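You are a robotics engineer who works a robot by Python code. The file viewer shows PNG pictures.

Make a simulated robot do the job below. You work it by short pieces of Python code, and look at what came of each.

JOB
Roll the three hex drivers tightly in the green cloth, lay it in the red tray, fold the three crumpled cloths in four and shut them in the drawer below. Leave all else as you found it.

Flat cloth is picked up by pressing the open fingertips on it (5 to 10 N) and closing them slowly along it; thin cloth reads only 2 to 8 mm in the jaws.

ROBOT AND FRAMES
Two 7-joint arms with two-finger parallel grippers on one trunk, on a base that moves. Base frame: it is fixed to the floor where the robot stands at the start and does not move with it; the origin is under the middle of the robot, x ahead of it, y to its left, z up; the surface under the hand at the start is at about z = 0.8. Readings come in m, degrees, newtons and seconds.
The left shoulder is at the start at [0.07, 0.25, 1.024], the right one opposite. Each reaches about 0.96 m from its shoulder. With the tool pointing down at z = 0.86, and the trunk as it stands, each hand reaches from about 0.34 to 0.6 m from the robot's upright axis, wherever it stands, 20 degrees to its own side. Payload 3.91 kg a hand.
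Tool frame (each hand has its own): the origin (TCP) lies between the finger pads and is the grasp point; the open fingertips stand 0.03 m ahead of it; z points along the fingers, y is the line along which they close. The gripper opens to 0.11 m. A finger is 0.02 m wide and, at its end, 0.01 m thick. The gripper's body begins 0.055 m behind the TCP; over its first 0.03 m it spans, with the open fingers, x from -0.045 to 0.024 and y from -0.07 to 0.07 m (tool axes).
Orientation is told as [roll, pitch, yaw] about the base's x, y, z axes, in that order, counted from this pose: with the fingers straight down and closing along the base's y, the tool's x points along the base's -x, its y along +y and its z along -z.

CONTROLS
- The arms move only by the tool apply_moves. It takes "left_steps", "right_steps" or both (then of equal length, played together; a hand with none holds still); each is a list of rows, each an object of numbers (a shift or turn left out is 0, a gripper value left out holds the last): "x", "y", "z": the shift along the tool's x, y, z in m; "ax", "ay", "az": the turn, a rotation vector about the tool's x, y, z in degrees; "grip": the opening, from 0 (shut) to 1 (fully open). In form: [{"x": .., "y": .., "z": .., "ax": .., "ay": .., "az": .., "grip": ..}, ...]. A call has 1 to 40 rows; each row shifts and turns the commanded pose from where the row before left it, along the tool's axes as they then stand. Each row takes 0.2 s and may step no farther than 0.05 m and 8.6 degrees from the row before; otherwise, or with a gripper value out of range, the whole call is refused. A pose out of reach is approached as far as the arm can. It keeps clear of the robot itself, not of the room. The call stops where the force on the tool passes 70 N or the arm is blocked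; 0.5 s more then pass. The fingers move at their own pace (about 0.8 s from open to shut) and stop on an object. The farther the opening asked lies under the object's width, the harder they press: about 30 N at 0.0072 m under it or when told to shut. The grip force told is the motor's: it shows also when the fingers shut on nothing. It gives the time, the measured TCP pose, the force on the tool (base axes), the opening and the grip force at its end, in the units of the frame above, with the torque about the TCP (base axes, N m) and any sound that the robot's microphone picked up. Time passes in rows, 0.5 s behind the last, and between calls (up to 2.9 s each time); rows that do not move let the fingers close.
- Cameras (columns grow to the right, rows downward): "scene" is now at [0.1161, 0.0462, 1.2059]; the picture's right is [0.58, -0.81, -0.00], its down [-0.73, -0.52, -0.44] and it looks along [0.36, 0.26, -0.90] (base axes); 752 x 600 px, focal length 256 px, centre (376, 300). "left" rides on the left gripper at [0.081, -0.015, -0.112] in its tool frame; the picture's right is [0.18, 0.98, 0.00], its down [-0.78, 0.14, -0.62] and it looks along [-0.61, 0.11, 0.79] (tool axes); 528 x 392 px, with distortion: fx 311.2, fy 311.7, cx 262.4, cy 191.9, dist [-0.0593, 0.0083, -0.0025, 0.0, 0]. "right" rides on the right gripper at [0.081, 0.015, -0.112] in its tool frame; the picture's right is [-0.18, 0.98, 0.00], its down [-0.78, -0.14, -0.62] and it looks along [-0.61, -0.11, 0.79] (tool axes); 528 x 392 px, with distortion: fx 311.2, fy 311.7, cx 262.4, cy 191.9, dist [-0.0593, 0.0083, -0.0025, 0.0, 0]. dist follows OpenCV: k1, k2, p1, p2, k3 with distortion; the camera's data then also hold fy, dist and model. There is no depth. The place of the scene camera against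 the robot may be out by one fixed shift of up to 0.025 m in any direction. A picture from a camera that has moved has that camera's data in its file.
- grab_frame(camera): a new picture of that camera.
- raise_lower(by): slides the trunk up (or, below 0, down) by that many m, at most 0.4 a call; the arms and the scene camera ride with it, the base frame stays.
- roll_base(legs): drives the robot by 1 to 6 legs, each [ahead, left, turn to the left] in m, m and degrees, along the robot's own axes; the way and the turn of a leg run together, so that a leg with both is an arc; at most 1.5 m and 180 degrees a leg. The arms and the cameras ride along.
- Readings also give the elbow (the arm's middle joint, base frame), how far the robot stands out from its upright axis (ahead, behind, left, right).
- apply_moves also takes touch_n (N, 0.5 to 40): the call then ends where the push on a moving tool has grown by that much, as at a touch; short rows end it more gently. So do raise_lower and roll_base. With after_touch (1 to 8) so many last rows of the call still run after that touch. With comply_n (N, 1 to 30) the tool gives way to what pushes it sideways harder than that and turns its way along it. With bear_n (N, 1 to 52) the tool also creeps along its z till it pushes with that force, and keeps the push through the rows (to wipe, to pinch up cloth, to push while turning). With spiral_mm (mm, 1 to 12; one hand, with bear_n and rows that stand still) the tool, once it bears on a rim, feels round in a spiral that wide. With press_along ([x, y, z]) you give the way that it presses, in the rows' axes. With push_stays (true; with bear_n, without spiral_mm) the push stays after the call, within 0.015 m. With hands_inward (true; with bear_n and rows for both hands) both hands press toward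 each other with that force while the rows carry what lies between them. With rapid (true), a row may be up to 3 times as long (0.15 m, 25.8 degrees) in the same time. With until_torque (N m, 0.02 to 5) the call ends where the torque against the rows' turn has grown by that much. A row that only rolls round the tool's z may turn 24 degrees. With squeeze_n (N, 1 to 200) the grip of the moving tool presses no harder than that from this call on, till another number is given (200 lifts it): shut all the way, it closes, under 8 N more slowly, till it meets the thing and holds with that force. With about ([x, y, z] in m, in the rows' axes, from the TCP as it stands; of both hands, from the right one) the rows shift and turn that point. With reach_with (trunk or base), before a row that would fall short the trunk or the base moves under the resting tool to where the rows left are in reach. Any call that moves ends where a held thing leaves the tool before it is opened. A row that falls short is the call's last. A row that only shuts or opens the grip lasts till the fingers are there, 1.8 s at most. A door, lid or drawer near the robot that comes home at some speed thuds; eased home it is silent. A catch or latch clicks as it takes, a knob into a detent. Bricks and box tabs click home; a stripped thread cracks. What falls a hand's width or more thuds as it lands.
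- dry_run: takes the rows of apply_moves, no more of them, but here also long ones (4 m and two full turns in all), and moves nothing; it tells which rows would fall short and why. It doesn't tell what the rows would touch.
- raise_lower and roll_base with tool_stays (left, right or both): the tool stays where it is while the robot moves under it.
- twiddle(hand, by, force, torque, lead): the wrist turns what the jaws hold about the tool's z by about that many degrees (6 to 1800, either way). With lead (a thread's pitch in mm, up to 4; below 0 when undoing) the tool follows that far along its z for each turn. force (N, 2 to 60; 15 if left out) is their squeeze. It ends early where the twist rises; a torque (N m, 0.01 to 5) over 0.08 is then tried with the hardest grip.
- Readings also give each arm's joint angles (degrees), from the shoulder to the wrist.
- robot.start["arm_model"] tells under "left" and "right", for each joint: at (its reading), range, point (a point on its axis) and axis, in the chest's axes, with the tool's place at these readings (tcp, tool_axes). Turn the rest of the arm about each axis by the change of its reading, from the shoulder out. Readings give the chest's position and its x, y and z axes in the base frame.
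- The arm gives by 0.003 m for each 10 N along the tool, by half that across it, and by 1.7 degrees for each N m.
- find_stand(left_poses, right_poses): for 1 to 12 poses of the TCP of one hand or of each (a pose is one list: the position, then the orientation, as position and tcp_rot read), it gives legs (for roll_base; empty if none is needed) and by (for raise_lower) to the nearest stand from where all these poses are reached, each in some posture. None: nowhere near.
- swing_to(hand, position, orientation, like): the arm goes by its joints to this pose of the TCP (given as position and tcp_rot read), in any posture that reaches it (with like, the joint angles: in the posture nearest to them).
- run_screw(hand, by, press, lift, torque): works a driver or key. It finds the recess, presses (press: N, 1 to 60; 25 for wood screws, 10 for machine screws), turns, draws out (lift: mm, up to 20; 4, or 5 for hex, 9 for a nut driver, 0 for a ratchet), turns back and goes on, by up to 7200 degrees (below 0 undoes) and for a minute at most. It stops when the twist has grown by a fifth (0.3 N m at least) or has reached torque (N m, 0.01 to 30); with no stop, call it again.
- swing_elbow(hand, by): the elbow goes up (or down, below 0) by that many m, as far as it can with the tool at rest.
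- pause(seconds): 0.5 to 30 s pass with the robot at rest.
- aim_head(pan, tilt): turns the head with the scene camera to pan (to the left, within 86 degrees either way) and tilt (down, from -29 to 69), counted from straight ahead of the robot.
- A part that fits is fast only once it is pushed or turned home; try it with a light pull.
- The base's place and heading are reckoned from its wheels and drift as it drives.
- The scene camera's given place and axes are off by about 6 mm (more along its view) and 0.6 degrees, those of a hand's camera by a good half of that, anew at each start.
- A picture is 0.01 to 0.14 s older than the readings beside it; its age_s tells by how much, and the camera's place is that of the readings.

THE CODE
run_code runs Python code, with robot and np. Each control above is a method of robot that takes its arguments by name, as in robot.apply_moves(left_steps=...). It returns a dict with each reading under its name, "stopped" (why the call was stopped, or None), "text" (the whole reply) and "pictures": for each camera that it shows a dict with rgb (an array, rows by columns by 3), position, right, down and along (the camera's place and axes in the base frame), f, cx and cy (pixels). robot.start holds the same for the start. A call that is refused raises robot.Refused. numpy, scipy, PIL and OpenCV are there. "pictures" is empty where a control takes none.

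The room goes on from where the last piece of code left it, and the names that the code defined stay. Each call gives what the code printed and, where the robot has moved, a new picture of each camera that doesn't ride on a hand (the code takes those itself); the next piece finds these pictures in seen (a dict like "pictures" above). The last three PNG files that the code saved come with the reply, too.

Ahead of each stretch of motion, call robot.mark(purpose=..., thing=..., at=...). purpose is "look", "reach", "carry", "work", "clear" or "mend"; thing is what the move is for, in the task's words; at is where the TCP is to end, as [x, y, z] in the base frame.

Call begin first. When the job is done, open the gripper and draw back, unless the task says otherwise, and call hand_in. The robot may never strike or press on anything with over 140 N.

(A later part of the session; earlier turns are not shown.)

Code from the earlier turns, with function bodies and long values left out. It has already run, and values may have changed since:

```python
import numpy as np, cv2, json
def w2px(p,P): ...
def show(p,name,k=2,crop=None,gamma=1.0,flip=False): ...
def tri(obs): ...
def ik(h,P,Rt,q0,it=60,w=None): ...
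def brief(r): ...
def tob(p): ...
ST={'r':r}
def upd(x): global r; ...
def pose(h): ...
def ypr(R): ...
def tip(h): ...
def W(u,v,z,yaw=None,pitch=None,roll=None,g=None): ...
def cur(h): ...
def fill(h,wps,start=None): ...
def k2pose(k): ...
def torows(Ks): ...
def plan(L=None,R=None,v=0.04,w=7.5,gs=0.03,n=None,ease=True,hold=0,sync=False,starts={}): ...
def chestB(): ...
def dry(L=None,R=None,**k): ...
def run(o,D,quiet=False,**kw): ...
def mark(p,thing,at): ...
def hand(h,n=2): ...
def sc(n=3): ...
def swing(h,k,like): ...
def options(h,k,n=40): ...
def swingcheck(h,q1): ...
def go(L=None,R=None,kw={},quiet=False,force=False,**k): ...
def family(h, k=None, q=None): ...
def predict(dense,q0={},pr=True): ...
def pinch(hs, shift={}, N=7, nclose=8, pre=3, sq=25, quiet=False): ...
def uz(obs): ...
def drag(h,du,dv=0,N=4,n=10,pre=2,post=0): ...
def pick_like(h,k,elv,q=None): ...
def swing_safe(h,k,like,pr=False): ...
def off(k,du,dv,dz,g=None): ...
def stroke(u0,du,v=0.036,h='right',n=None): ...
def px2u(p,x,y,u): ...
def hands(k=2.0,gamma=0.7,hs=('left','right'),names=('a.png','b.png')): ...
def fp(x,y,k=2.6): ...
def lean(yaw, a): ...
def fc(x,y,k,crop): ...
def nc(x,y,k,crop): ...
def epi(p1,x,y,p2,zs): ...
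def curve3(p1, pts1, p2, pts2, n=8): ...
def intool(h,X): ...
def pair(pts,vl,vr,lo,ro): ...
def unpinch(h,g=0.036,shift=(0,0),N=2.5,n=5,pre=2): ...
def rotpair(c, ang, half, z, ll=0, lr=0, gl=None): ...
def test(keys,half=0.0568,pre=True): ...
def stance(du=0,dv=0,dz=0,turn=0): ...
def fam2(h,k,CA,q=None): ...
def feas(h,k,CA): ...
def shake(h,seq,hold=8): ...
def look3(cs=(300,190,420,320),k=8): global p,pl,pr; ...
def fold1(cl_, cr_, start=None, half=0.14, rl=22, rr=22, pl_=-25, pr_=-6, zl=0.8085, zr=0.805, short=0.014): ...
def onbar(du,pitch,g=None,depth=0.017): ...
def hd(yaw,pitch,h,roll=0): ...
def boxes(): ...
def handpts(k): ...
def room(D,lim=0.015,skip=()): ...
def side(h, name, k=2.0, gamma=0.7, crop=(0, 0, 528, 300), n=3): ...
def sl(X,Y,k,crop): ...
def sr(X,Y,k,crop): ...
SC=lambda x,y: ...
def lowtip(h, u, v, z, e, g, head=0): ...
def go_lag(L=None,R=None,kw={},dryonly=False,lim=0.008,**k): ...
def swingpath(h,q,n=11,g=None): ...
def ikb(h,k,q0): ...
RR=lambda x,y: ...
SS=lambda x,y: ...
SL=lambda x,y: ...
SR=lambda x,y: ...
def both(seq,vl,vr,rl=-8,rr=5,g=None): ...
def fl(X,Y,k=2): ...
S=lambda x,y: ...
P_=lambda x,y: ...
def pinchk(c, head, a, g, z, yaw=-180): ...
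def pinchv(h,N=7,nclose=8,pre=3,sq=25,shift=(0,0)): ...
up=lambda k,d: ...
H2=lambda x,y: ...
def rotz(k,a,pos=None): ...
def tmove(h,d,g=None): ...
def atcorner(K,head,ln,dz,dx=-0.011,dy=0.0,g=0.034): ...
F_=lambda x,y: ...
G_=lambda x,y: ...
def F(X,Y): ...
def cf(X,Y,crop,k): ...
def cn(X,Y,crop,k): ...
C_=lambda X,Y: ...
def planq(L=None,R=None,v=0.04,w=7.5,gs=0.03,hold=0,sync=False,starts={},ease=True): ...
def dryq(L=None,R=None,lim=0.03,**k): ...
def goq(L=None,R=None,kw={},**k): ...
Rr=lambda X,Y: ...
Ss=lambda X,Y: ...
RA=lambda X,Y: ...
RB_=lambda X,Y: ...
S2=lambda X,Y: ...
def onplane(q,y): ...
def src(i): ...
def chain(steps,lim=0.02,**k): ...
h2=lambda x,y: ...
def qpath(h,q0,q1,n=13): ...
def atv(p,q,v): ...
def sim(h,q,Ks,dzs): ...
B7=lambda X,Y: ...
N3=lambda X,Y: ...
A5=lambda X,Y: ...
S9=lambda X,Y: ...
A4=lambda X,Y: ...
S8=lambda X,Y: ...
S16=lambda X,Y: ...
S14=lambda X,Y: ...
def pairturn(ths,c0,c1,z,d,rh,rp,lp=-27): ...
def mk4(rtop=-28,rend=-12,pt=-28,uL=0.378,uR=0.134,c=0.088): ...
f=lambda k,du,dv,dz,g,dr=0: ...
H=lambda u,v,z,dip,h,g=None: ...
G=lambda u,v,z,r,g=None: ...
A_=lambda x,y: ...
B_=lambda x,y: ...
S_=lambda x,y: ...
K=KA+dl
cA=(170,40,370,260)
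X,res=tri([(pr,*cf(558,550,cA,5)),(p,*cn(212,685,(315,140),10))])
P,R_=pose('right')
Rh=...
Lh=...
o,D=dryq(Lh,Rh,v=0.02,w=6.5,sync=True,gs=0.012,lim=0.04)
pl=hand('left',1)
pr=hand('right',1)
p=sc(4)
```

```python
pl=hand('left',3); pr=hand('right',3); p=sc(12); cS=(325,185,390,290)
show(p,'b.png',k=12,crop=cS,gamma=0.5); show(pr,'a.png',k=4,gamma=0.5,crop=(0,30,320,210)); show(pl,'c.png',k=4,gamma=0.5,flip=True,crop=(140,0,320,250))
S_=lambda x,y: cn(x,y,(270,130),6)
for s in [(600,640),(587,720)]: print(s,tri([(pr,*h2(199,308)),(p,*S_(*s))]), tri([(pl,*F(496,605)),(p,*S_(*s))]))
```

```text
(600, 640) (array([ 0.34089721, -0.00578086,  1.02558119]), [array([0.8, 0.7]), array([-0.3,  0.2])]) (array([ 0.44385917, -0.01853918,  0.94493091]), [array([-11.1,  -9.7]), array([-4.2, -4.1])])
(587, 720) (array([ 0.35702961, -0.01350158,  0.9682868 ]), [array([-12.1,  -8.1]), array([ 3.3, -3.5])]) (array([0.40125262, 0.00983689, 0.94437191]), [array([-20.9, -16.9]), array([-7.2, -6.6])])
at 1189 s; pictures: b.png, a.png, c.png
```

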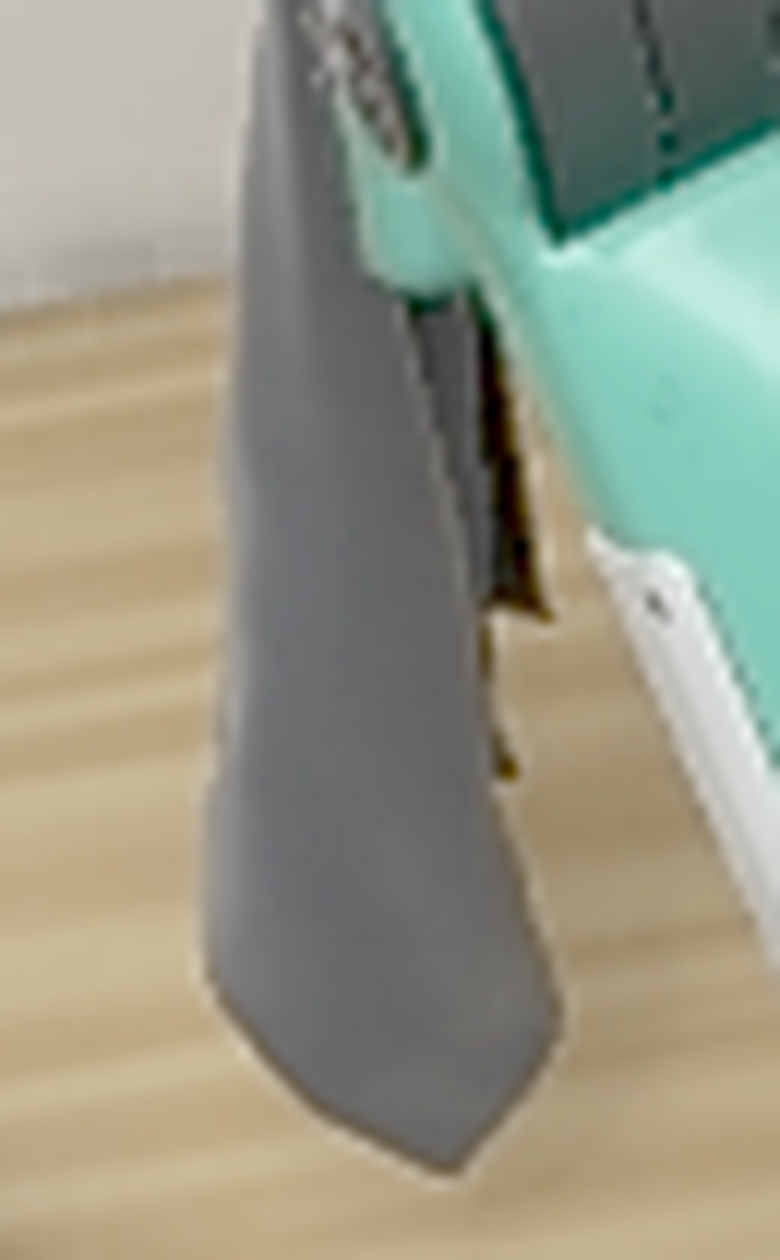

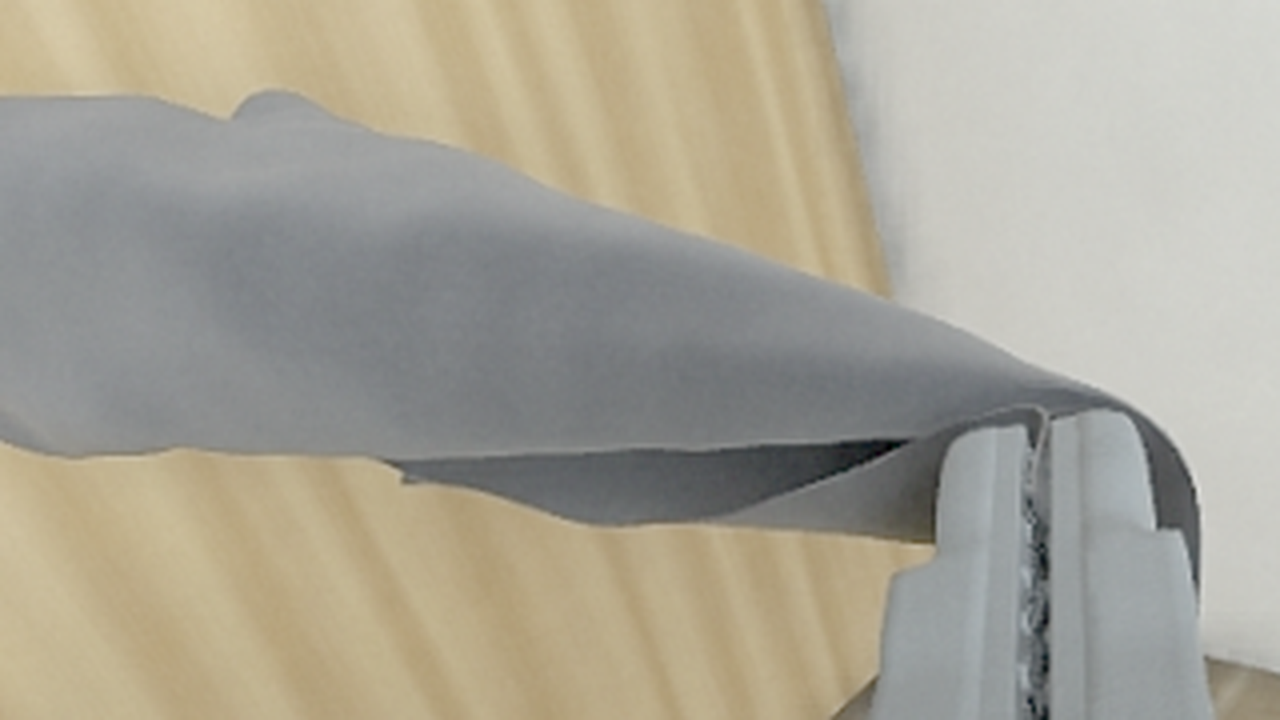

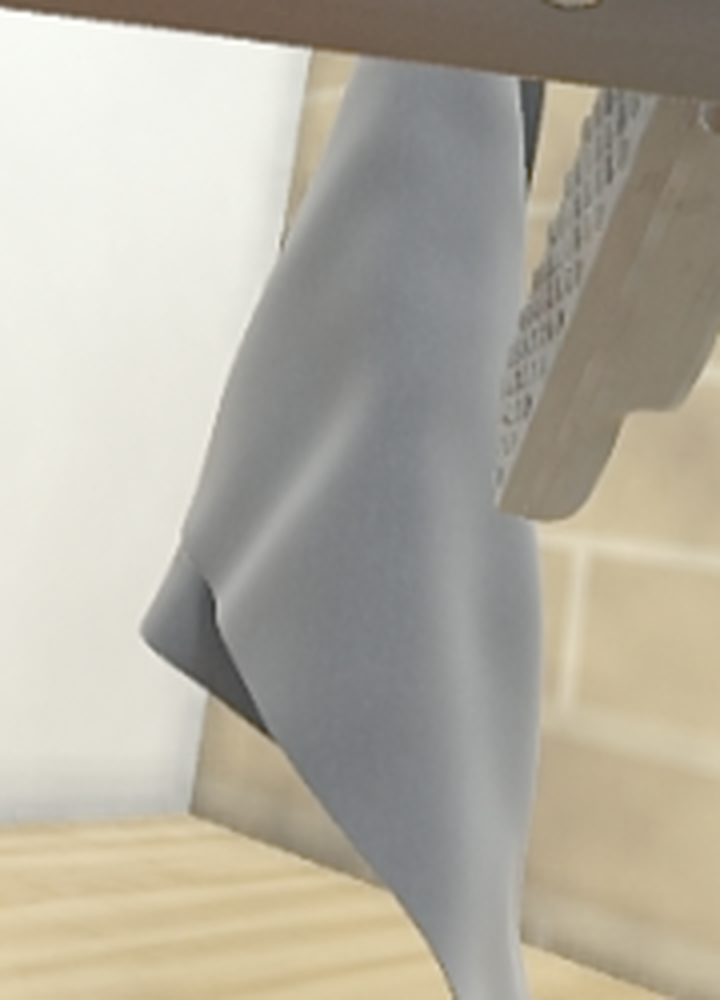

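```python
Rw=[W(0.335,0.035,1.228,*hd(-30,-58,6)),W(0.335,0.035,1.232,*hd(30,-58,8)),W(0.335,0.035,1.235,*hd(90,-57,8))]
o,D=dryq(None,Rw,v=0.02,w=8,lim=0.04)
mark('mend','black cloth: turn its corners to the left hand',[0.335,0.035,1.235])
goq(None,Rw,v=0.02,w=8,hold=8)
pl=hand('left',1); pr=hand('right',1); p=sc(4)
show(pl,'a.png',k=2,gamma=0.55,flip=True); show(p,'b.png',k=6,crop=(270,130,440,320),gamma=0.55); show(pr,'c.png',k=2,gamma=0.6)
```

```text
25 rows: every row is in reach
 model right err 0.0001 elbow v -0.33 -0.07 zmin 1.06 j6 87 end [ 0.02 -0.33  1.29] [ 74.  26. -77. 111.  27. -75. -23.]
 GUARD ['right elbow at wall']
  right {}
 model right err 0.0001 elbow v -0.33 -0.07 zmin 1.06 j6 87 end [ 0.02 -0.33  1.29] [ 74.  26. -77. 111.  27. -75. -23.]
 GUARD ['right elbow at wall']
Traceback (most recent call last):
  File "code523", line 4, in <module>
    goq(None,Rw,v=0.02,w=8,hold=8)
    ~~~^^^^^^^^^^^^^^^^^^^^^^^^^^^
  File "code363", line 36, in goq
    if predict(D,pr=False)['bad']: predict(D); raise Exception('GUARD')
                                               ^^^^^^^^^^^^^^^^^^^^^^^^
Exception: GUARD
at 1189 s; pictures: scene
```

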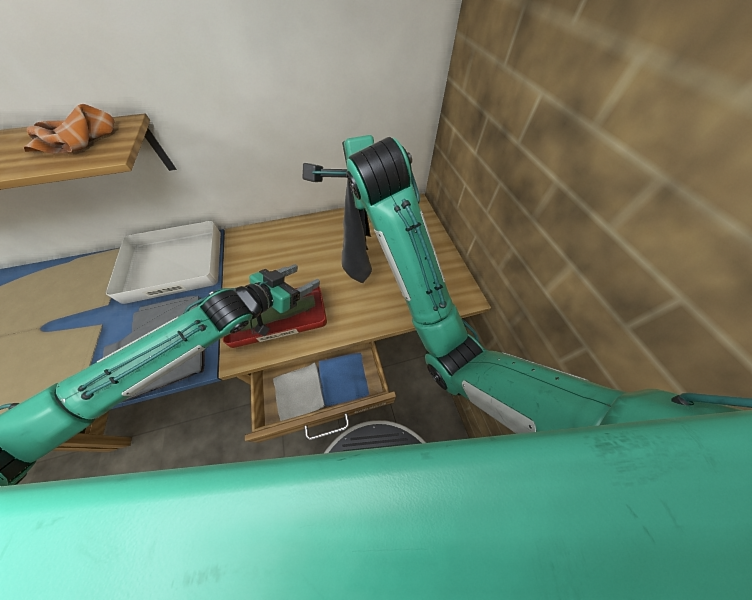

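```python
q0=np.array(ST['r']['right_joint angles']); k=[0.335,0.035,1.232,*hd(90,-57,4),0]
q1=q0.copy(); q1[6]-=180; C_,A_m=chestB(); P_,R_=k2pose(np.array(k,float)); q1,e=ik('right',A_m.T@(P_-C_),A_m.T@R_,q1); print(q1.round(),e)
Ks,els=qpath('right',q0,q1); print(Ks[::3,:6].round(3),els[:,1].min())
assert els[:,1].min()>-0.2
swing('right',k,q1)
x=upd(robot.pause(seconds=1.5))
pl=hand('left',1); pr=hand('right',1); p=sc(4)
show(pl,'a.png',k=2,gamma=0.55,flip=True); show(p,'b.png',k=6,crop=(270,130,440,320),gamma=0.55); show(pr,'c.png',k=2,gamma=0.6)
```

```text
[ 32. -10. -26. 111.  -8. -88. -77.] 5.54820116790916e-07
[[  0.331   0.034   1.228 -88.812 -58.057   1.649]
 [  0.332   0.034   1.229 -43.571 -57.773   2.07 ]
 [  0.333   0.034   1.23    1.676 -57.492   2.494]
 [  0.334   0.035   1.231  46.926 -57.213   2.922]
 [  0.335   0.035   1.232  92.181 -56.936   3.354]] -0.07596907573842082
t=1194.0 stop=None base=[-0.2985, 0.1901, -18.6] chest z=1.3868
 left: P[0.2481 0.2071 1.0222] tip[0.2649 0.1854 1.01  ] rpy[ -0.2 -66.  -52. ] F[0.2 0.1 0.3] op=0.0705 gf=0.0 el[-0.06  0.66  1.15] q[ 20  52 -52 114  24 -21  25]
 right: P[0.3092 0.0331 1.2484] tip[0.3343 0.0349 1.2321] rpy[-57.   -0.1  93.9] F[ 0.9 -1.5 -1.2] op=0.0018 gf=29.6 el[ 0.02 -0.32  1.26] q[ 70  23 -73 111  23 -81 -24]
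  | stops so far: 1
at 1196 s; pictures: scene, a.png, b.png, c.png
```

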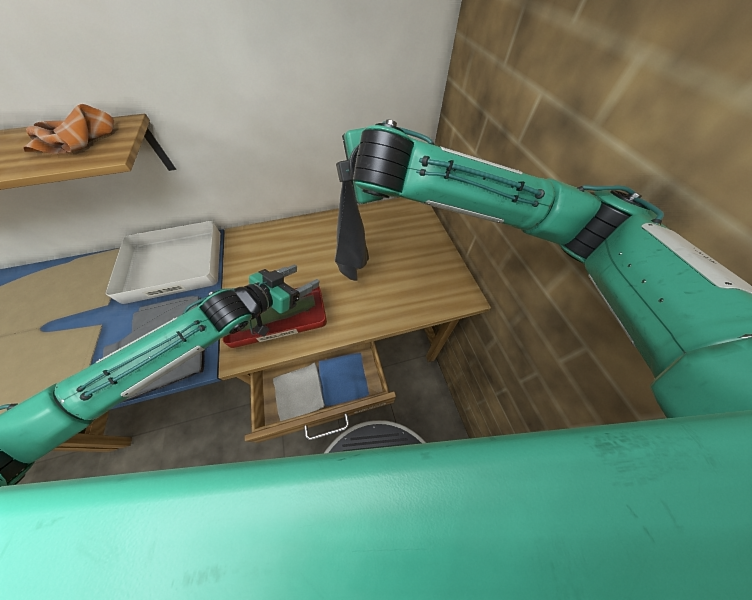

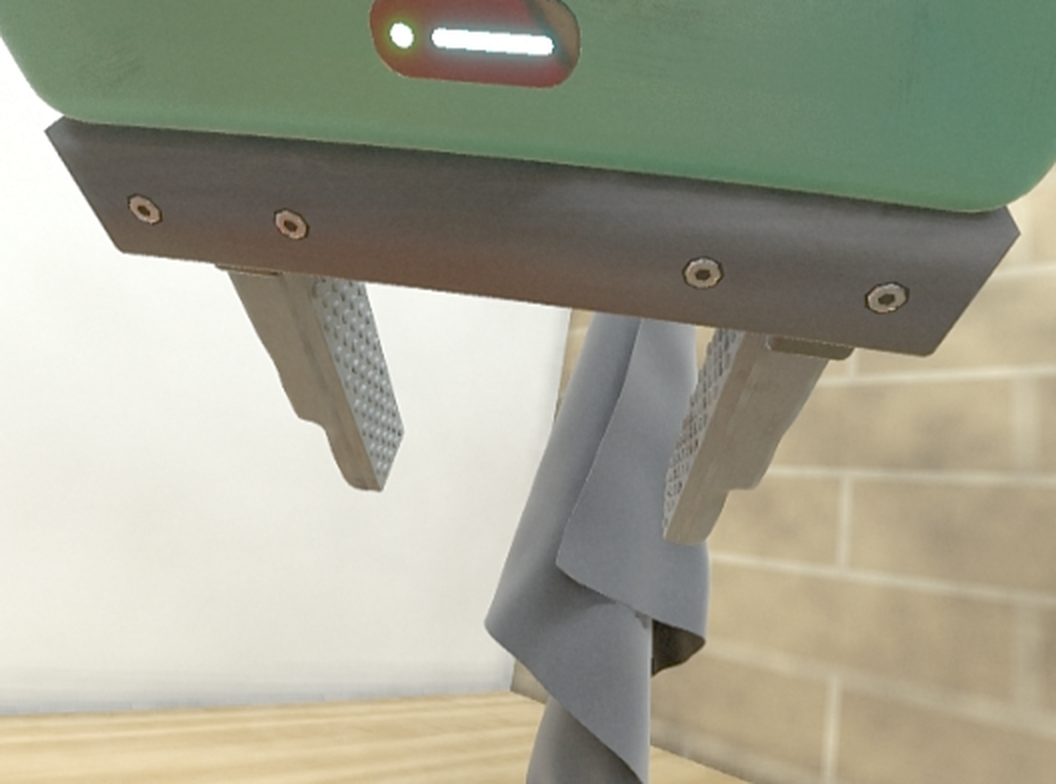

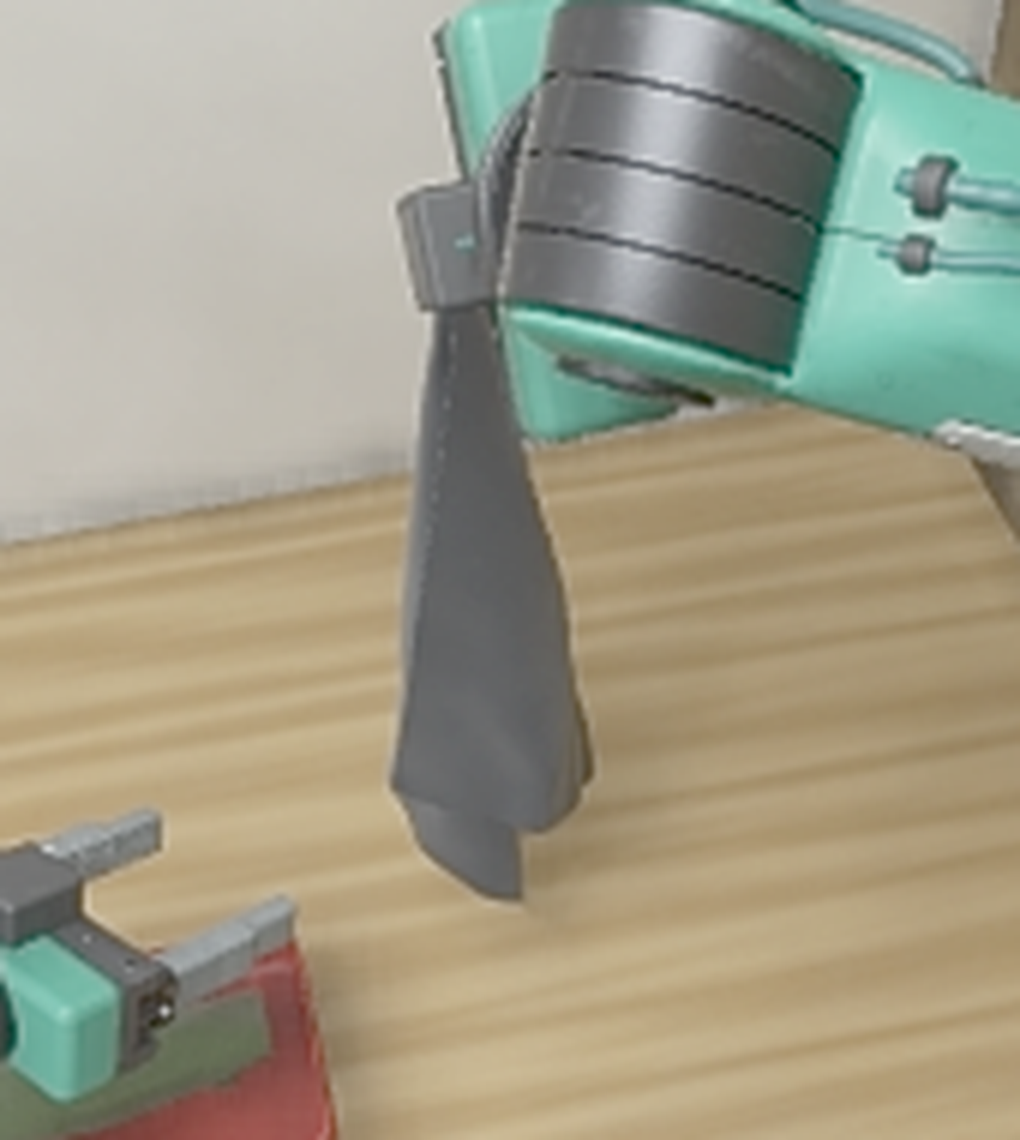

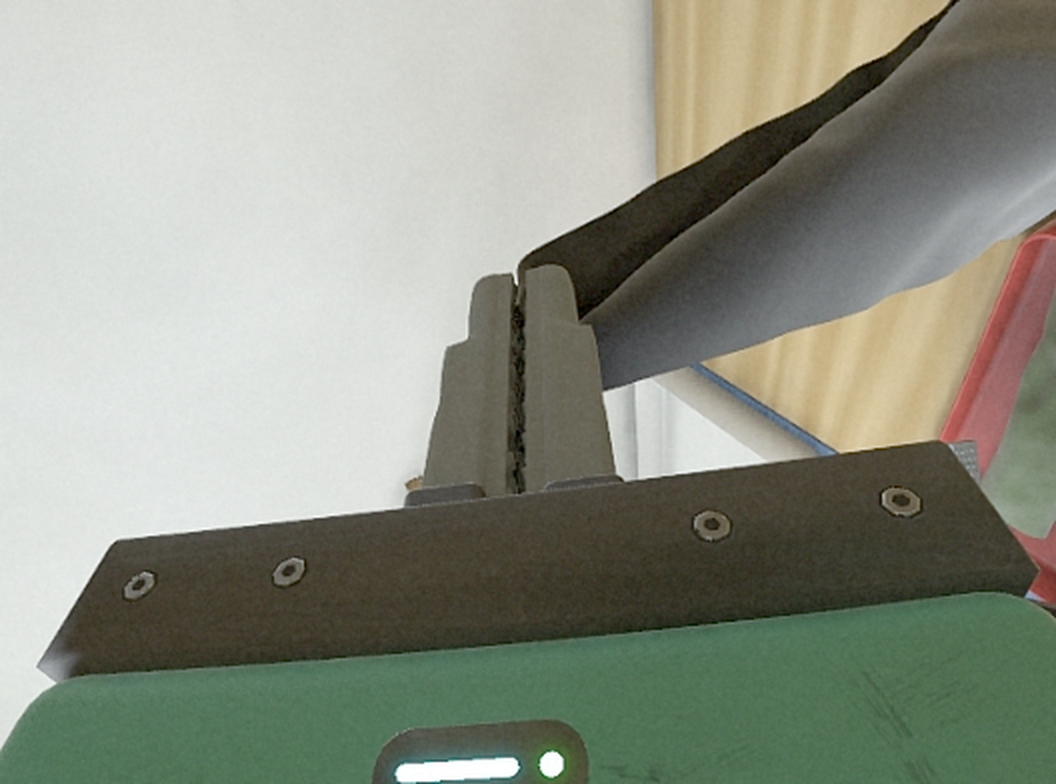

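```python
print(ST['r']['text'][:2500])
for q,el in family('right'): print(q.round(),el.round(3))
show(p,'b.png',k=4,crop=(480,100,752,400),gamma=0.7)
```

```text
clock: 1195.6
left_position: [0.2751, 0.1695, 1.0222]
left_tcp_rot: [-0.2, -66.0, -60.2]
left_contact_force: [0.2, 0.2, 0.1]
left_mean force: [0.2, 0.07, 0.1]
left_moment: [0.02, 0.08, -0.01]
left_opening: 0.0705
left_grasp_force: 0.1
left_joint angles: [20.5, 51.5, -51.6, 114.3, 24.5, -20.6, 24.6]
left_elbow: [0.0389, 0.6578, 1.1471]
right_position: [0.311, -0.0111, 1.2486]
right_tcp_rot: [-56.9, -0.1, 85.7]
right_contact_force: [0.8, -1.4, -1.0]
right_mean force: [0.61, -1.39, -0.98]
right_moment: [0.1, -0.02, 0.12]
right_opening: 0.0018
right_grasp_force: 30.6
right_joint angles: [70.0, 23.1, -72.6, 111.3, 23.2, -81.4, -23.9]
right_elbow: [-0.0218, -0.3161, 1.2639]
trunk travel left (down, up): [-0.822, 0.118]
robot x, y, heading: [-0.2985, 0.1901, -18.6]
stands out: [0.68, 0.29, 0.64, 0.46]
chest position: [-0.2957, 0.1884, 1.3868]
chest axes: [[0.9479, -0.3185, -0.0035], [0.3185, 0.9479, -0.0008], [0.0036, -0.0003, 1.0]]
head pan, tilt: [-4.9, 58.1]
stops so far: 1
[ 28. -22. -18. 111. -16. -86. -91.] [-0.087  0.005  1.069]
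[ 29. -19. -20. 111. -14. -87. -87.] [-0.081 -0.016  1.066]
[ 31. -14. -24. 111. -10. -88. -81.] [-0.07  -0.053  1.064]
[ 33.  -8. -28. 111.  -7. -89. -75.] [-0.059 -0.09   1.068]
[ 36.  -4. -32. 111.  -3. -90. -69.] [-0.047 -0.125  1.076]
[ 40.   1. -36. 111.   1. -90. -63.] [-0.036 -0.159  1.088]
[ 43.   5. -41. 111.   5. -89. -57.] [-0.025 -0.19   1.105]
[ 47.   9. -46. 111.   8. -89. -51.] [-0.015 -0.219  1.125]
[ 51.  13. -51. 111.  11. -88. -45.] [-0.005 -0.245  1.148]
[ 55.  16. -56. 111.  15. -86. -40.] [ 0.004 -0.268  1.174]
[ 60.  19. -61. 111.  18. -85. -34.] [ 0.012 -0.287  1.203]
[ 65.  21. -67. 111.  21. -83. -29.] [ 0.019 -0.303  1.232]
[ 70.  23. -73. 111.  23. -81. -24.] [ 0.025 -0.315  1.263]
[ 75.  24. -79. 111.  26. -79. -19.] [ 0.03  -0.323  1.295]
[ 81.  25. -85. 111.  28. -76. -14.] [ 0.034 -0.329  1.327]
[ 86.  25. -91. 111.  30. -74.  -9.] [ 0.037 -0.33   1.36 ]
[ 91.  25. -97. 111.  32. -71.  -5.] [ 0.039 -0.329  1.393]
[  97.   24. -103.  111.   33.  -68.    0.] [ 0.04  -0.324  1.426]
[ 102.   22. -109.  111.   35.  -65.    5.] [ 0.04  -0.315  1.459]
[ 107.   21. -115.  111.   36.  -62.   10.] [ 0.039 -0.303  1.491]
[ 112.   18. -120.  111.   37.  -59.   15.] [ 0.037 -0.287  1.521]
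[ 117.   15. -126.  111.   37.  -55.   20.] [ 0.033 -0.268  1.551]
[ 121.   12. -131.  111.   38.  -52.   26.] [ 0.028 -0.245  1.578]
[ 125.    8. -136.  111.   37.  -48.   32.] [ 0.022 -0.219  1.602]
[ 128.    4. -140.  111.   37.  -45.   38.] [ 0.015 -0.192  1.623]
[ 132.    0. -144.  111.   35.  -42.   45.] [ 0.008 -0.162  1.64 ]
[ 133.   -1. -146.  111.   35.  -40.   48.] [ 0.004 -0.149  1.646]
at 1196 s; pictures: b.png
```

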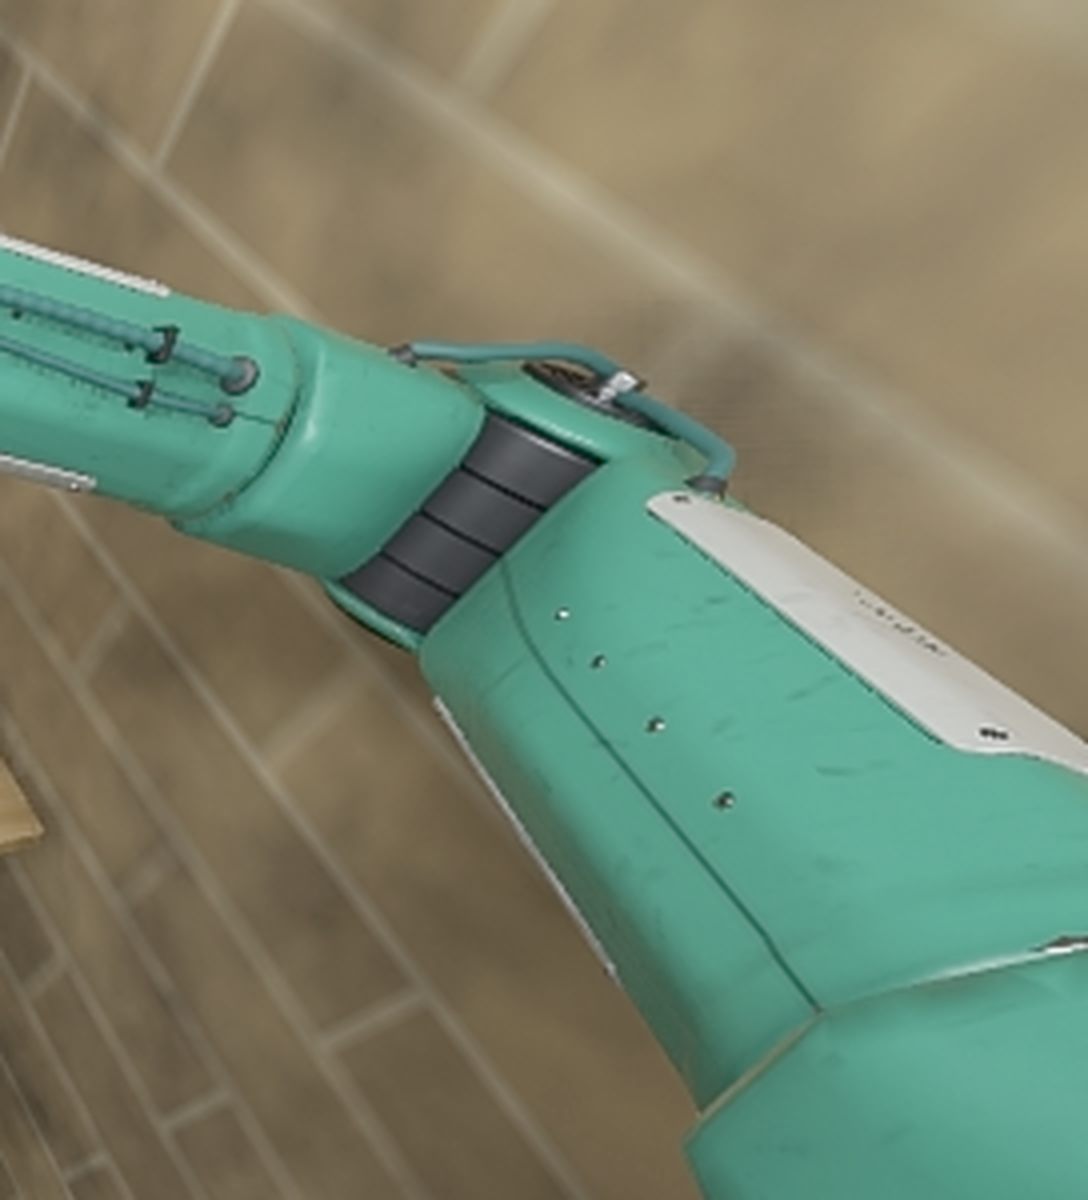

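```python
mark('mend','right elbow: away from the wall',[0.335,0.035,1.232])
x=upd(robot.swing_elbow(hand='right',by=-0.185)); brief(x)
pl=hand('left',4); pr=hand('right',2); p=sc(10); cS=(315,190,390,295); cA=(140,0,320,250)
show(pl,'a.png',k=5,gamma=0.5,flip=True,crop=cA); show(p,'b.png',k=11,crop=cS,gamma=0.5)
```

```text
t=1197.8 stop=None base=[-0.2985, 0.1901, -18.6] chest z=1.3864
 left: P[0.2482 0.2068 1.022 ] tip[0.265  0.1852 1.0098] rpy[ -0.2 -66.  -52. ] F[ 0.2 -0.1 -0.1] op=0.0705 gf=0.1 el[-0.05  0.66  1.15] q[ 21  51 -52 114  24 -21  25]
 right: P[0.3098 0.0327 1.2481] tip[0.3349 0.0344 1.2318] rpy[-57.1   0.2  94. ] F[ 0.9 -1.6 -0.7] op=0.0018 gf=30.2 el[-0.05 -0.13  1.08] q[ 37  -2 -33 111  -2 -90 -68]
  | stops so far: 1
at 1198 s; pictures: scene, a.png, b.png
```

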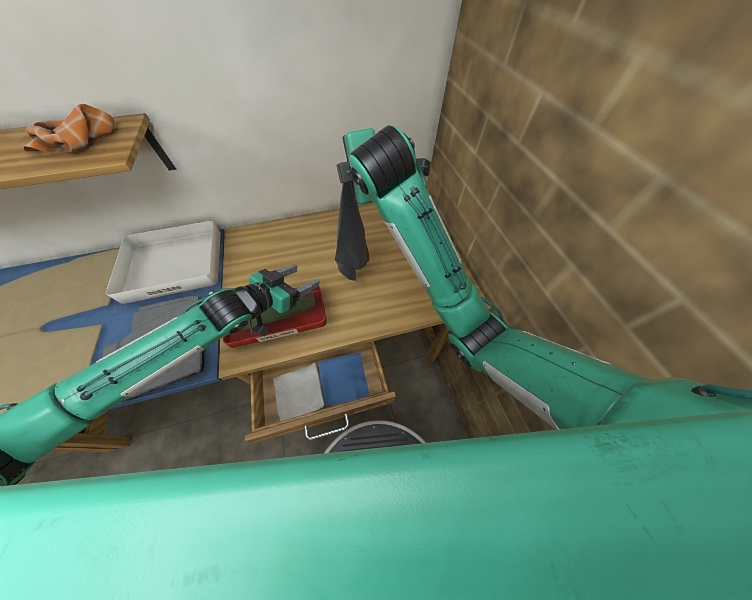

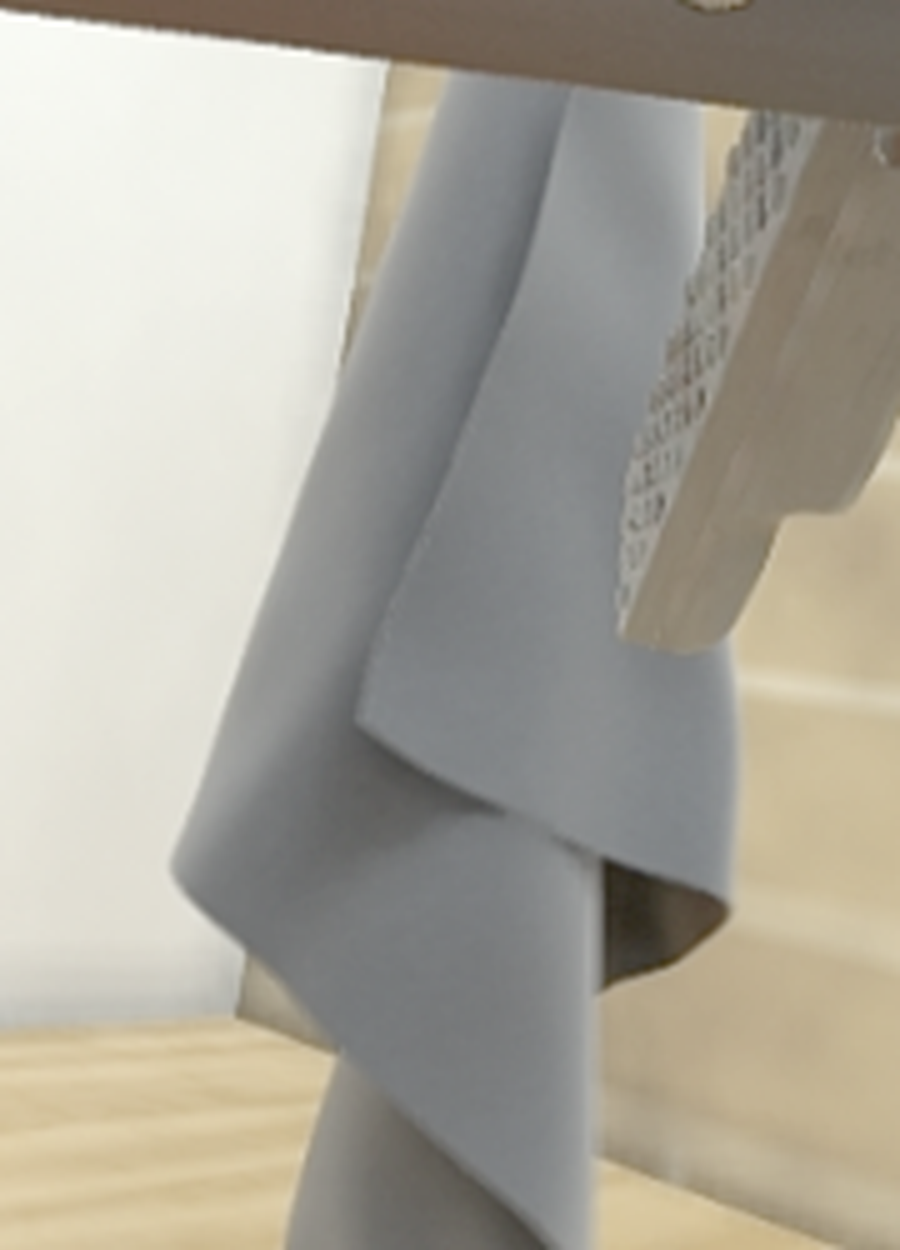

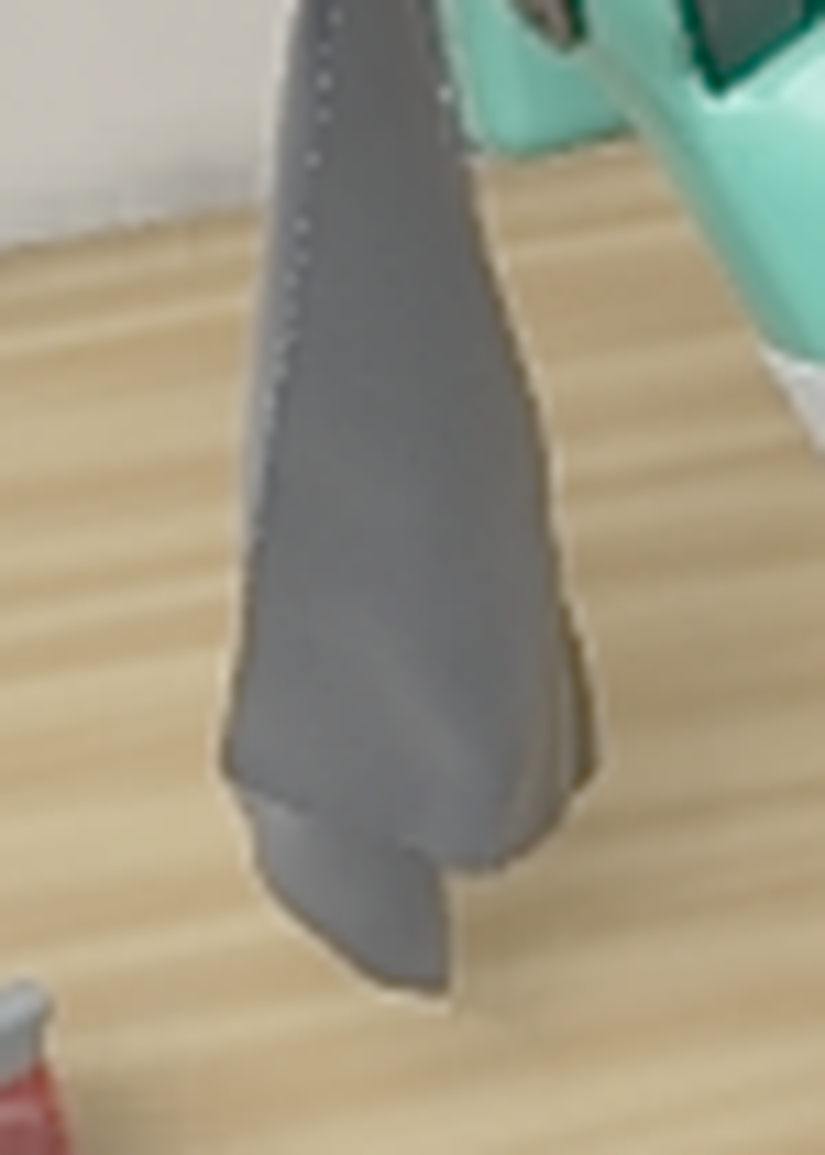

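```python
A_=lambda x,y: cf(x,y,cA,5); S_=lambda x,y: cn(x,y,cS,11)
K,res=tri([(pl,*A_(358,718)),(p,*S_(224,772))]); print(K.round(4),res)
print('bottom edge'); print(curve3(pl,[A_(358,718),A_(430,770),A_(510,812),A_(600,853),A_(680,885),A_(730,905)],p,[S_(224,772),S_(270,800),S_(340,825),S_(410,855),S_(470,877),S_(530,850)],7).round(3))
print('side edge'); print(curve3(pl,[A_(358,718),A_(385,610),A_(440,510),A_(510,310),A_(570,90)],p,[S_(224,772),S_(240,640),S_(262,500),S_(290,330),S_(322,100)],6).round(3))
print('behind apex',[atv(pl,A_(172,870),v) for v in (0.02,0.04,0.06)])
```

```text
[0.3163 0.104  0.9874] [array([-0.4, -0.4]), array([-0.1, -0.1])]
bottom edge
[[0.316 0.104 0.987 0.364]
 [0.31  0.096 0.983 0.054]
 [0.305 0.086 0.979 0.043]
 [0.299 0.076 0.975 0.001]
 [0.292 0.066 0.972 0.004]
 [0.285 0.056 0.97  0.045]
 [0.286 0.03  0.966 0.243]]
side edge
[[0.318 0.103 0.988 0.077]
 [0.317 0.099 1.009 0.01 ]
 [0.311 0.096 1.03  0.024]
 [0.309 0.091 1.053 0.053]
 [0.309 0.085 1.078 0.019]
 [0.31  0.077 1.106 0.072]]
behind apex [array([0.4357, 0.02  , 0.9412]), array([0.4159, 0.04  , 0.9449]), array([0.3961, 0.06  , 0.9485])]
at 1198 s; pictures: none, as the robot has not moved
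```

```python
Rw=[W(0.345,0.06,1.24,*hd(116,-57,30))]
Kp=np.array([0.345-0.066,0.06+0.028,0.995])
Lw=[atcorner(Kp,-68,-73,-0.075,g=0.05)]
print(np.round(Lw[0],3))
o,D=dryq(Lw,Rw,v=0.012,w=4,lim=0.04)
for rr_,hh_ in ((125,20),(135,12)):
    o,D=dryq(Lw,[W(0.345,0.06,1.24,*hd(rr_,-57,hh_))],v=0.012,w=4,lim=0.04)
```

```text
[  0.253   0.152   1.027 -35.891 -50.781 -62.458   0.05 ]
13 rows: every row is in reach
 model left err 0.0001 elbow v 0.66 0.66 zmin 1.15 j6 20 end [0.03 0.66 1.22] [ 47.  56. -84. 108.  40.   3.  17.]
 model right err 0.0002 elbow v -0.22 -0.13 zmin 1.08 j6 89 end [-0.02 -0.22  1.12] [  45.   10.  -36.  107.   31.  -77. -105.]
  shelf distance 0.387
  left {}
  right {}
  hands apart 0.185 0
13 rows: every row is in reach
 model left err 0.0001 elbow v 0.66 0.66 zmin 1.15 j6 20 end [0.03 0.66 1.22] [ 47.  56. -84. 108.  40.   3.  17.]
 model right err 0.0002 elbow v -0.22 -0.13 zmin 1.08 j6 89 end [-0.02 -0.22  1.12] [  46.    9.  -40.  108.   21.  -80. -102.]
  shelf distance 0.387
  left {}
  right {}
  hands apart 0.185 0
14 rows: every row is in reach
 model left err 0.0001 elbow v 0.66 0.66 zmin 1.15 j6 20 end [0.03 0.66 1.22] [ 47.  56. -84. 108.  40.   3.  18.]
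 model right err 0.0001 elbow v -0.22 -0.13 zmin 1.08 j6 89 end [-0.01 -0.22  1.13] [  48.    9.  -45.  108.   14.  -84. -102.]
  shelf distance 0.387
  left {}
  right {}
  hands apart 0.185 0
at 1198 s; pictures: scene
```

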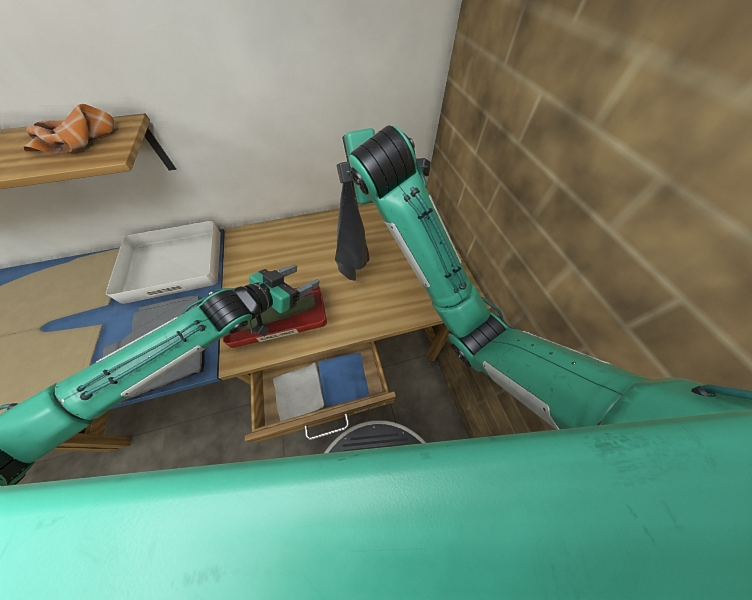

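```python
Rw=[W(0.355,0.075,1.24,*hd(112,-57,30))]
Kp=np.array([0.355-0.064,0.075+0.031,0.995])
Lw=[atcorner(Kp,-70,-73,-0.075,g=0.05)]
o,D=dryq(Lw,Rw,v=0.012,w=4,lim=0.04)
mark('reach','second corner of the black cloth',Lw[0][:3])
goq(Lw,Rw,v=0.012,w=4,hold=7)
pl=hand('left',1); pl=hand('left',3); p=sc(8); cS=(295,190,380,305); cA=(170,10,370,260)
show(pl,'a.png',k=5,gamma=0.5,flip=True,crop=cA); show(p,'b.png',k=10,crop=cS,gamma=0.5)
```

```text
13 rows: every row is in reach
 model left err 0.0001 elbow v 0.66 0.67 zmin 1.15 j6 20 end [0.05 0.66 1.26] [ 59.  57. -97. 105.  40.  10.  21.]
 model right err 0.0002 elbow v -0.2 -0.13 zmin 1.08 j6 89 end [-0.02 -0.2   1.12] [  45.    7.  -36.  104.   29.  -77. -102.]
  shelf distance 0.36
  left {}
  right {}
  hands apart 0.185 0
t=1203.0 stop=None base=[-0.2985, 0.1901, -18.6] chest z=1.3862
 left: P[0.2569 0.1969 1.0363] tip[0.2667 0.1698 1.0277] rpy[ -0.5 -73.3 -69.6] F[ 0.  -0.2  0. ] op=0.0507 gf=0.0 el[0.04 0.66 1.26] q[ 58  57 -96 106  40  10  21]
 right: P[0.3338 0.063  1.257 ] tip[0.3555 0.0757 1.2407] rpy[-55.1  17.8 132.4] F[ 0.2 -1.8 -0.9] op=0.0018 gf=30.3 el[-0.02 -0.2   1.12] q[  45    7  -36  105   30  -78 -101]
  | left joints allow a turn about the tool's z of: [290.0, -180.0]
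  | right joints allow a turn about the tool's z of: [70.0, -210.0]
  | stops so far: 1
at 1203 s; pictures: scene, a.png, b.png
```

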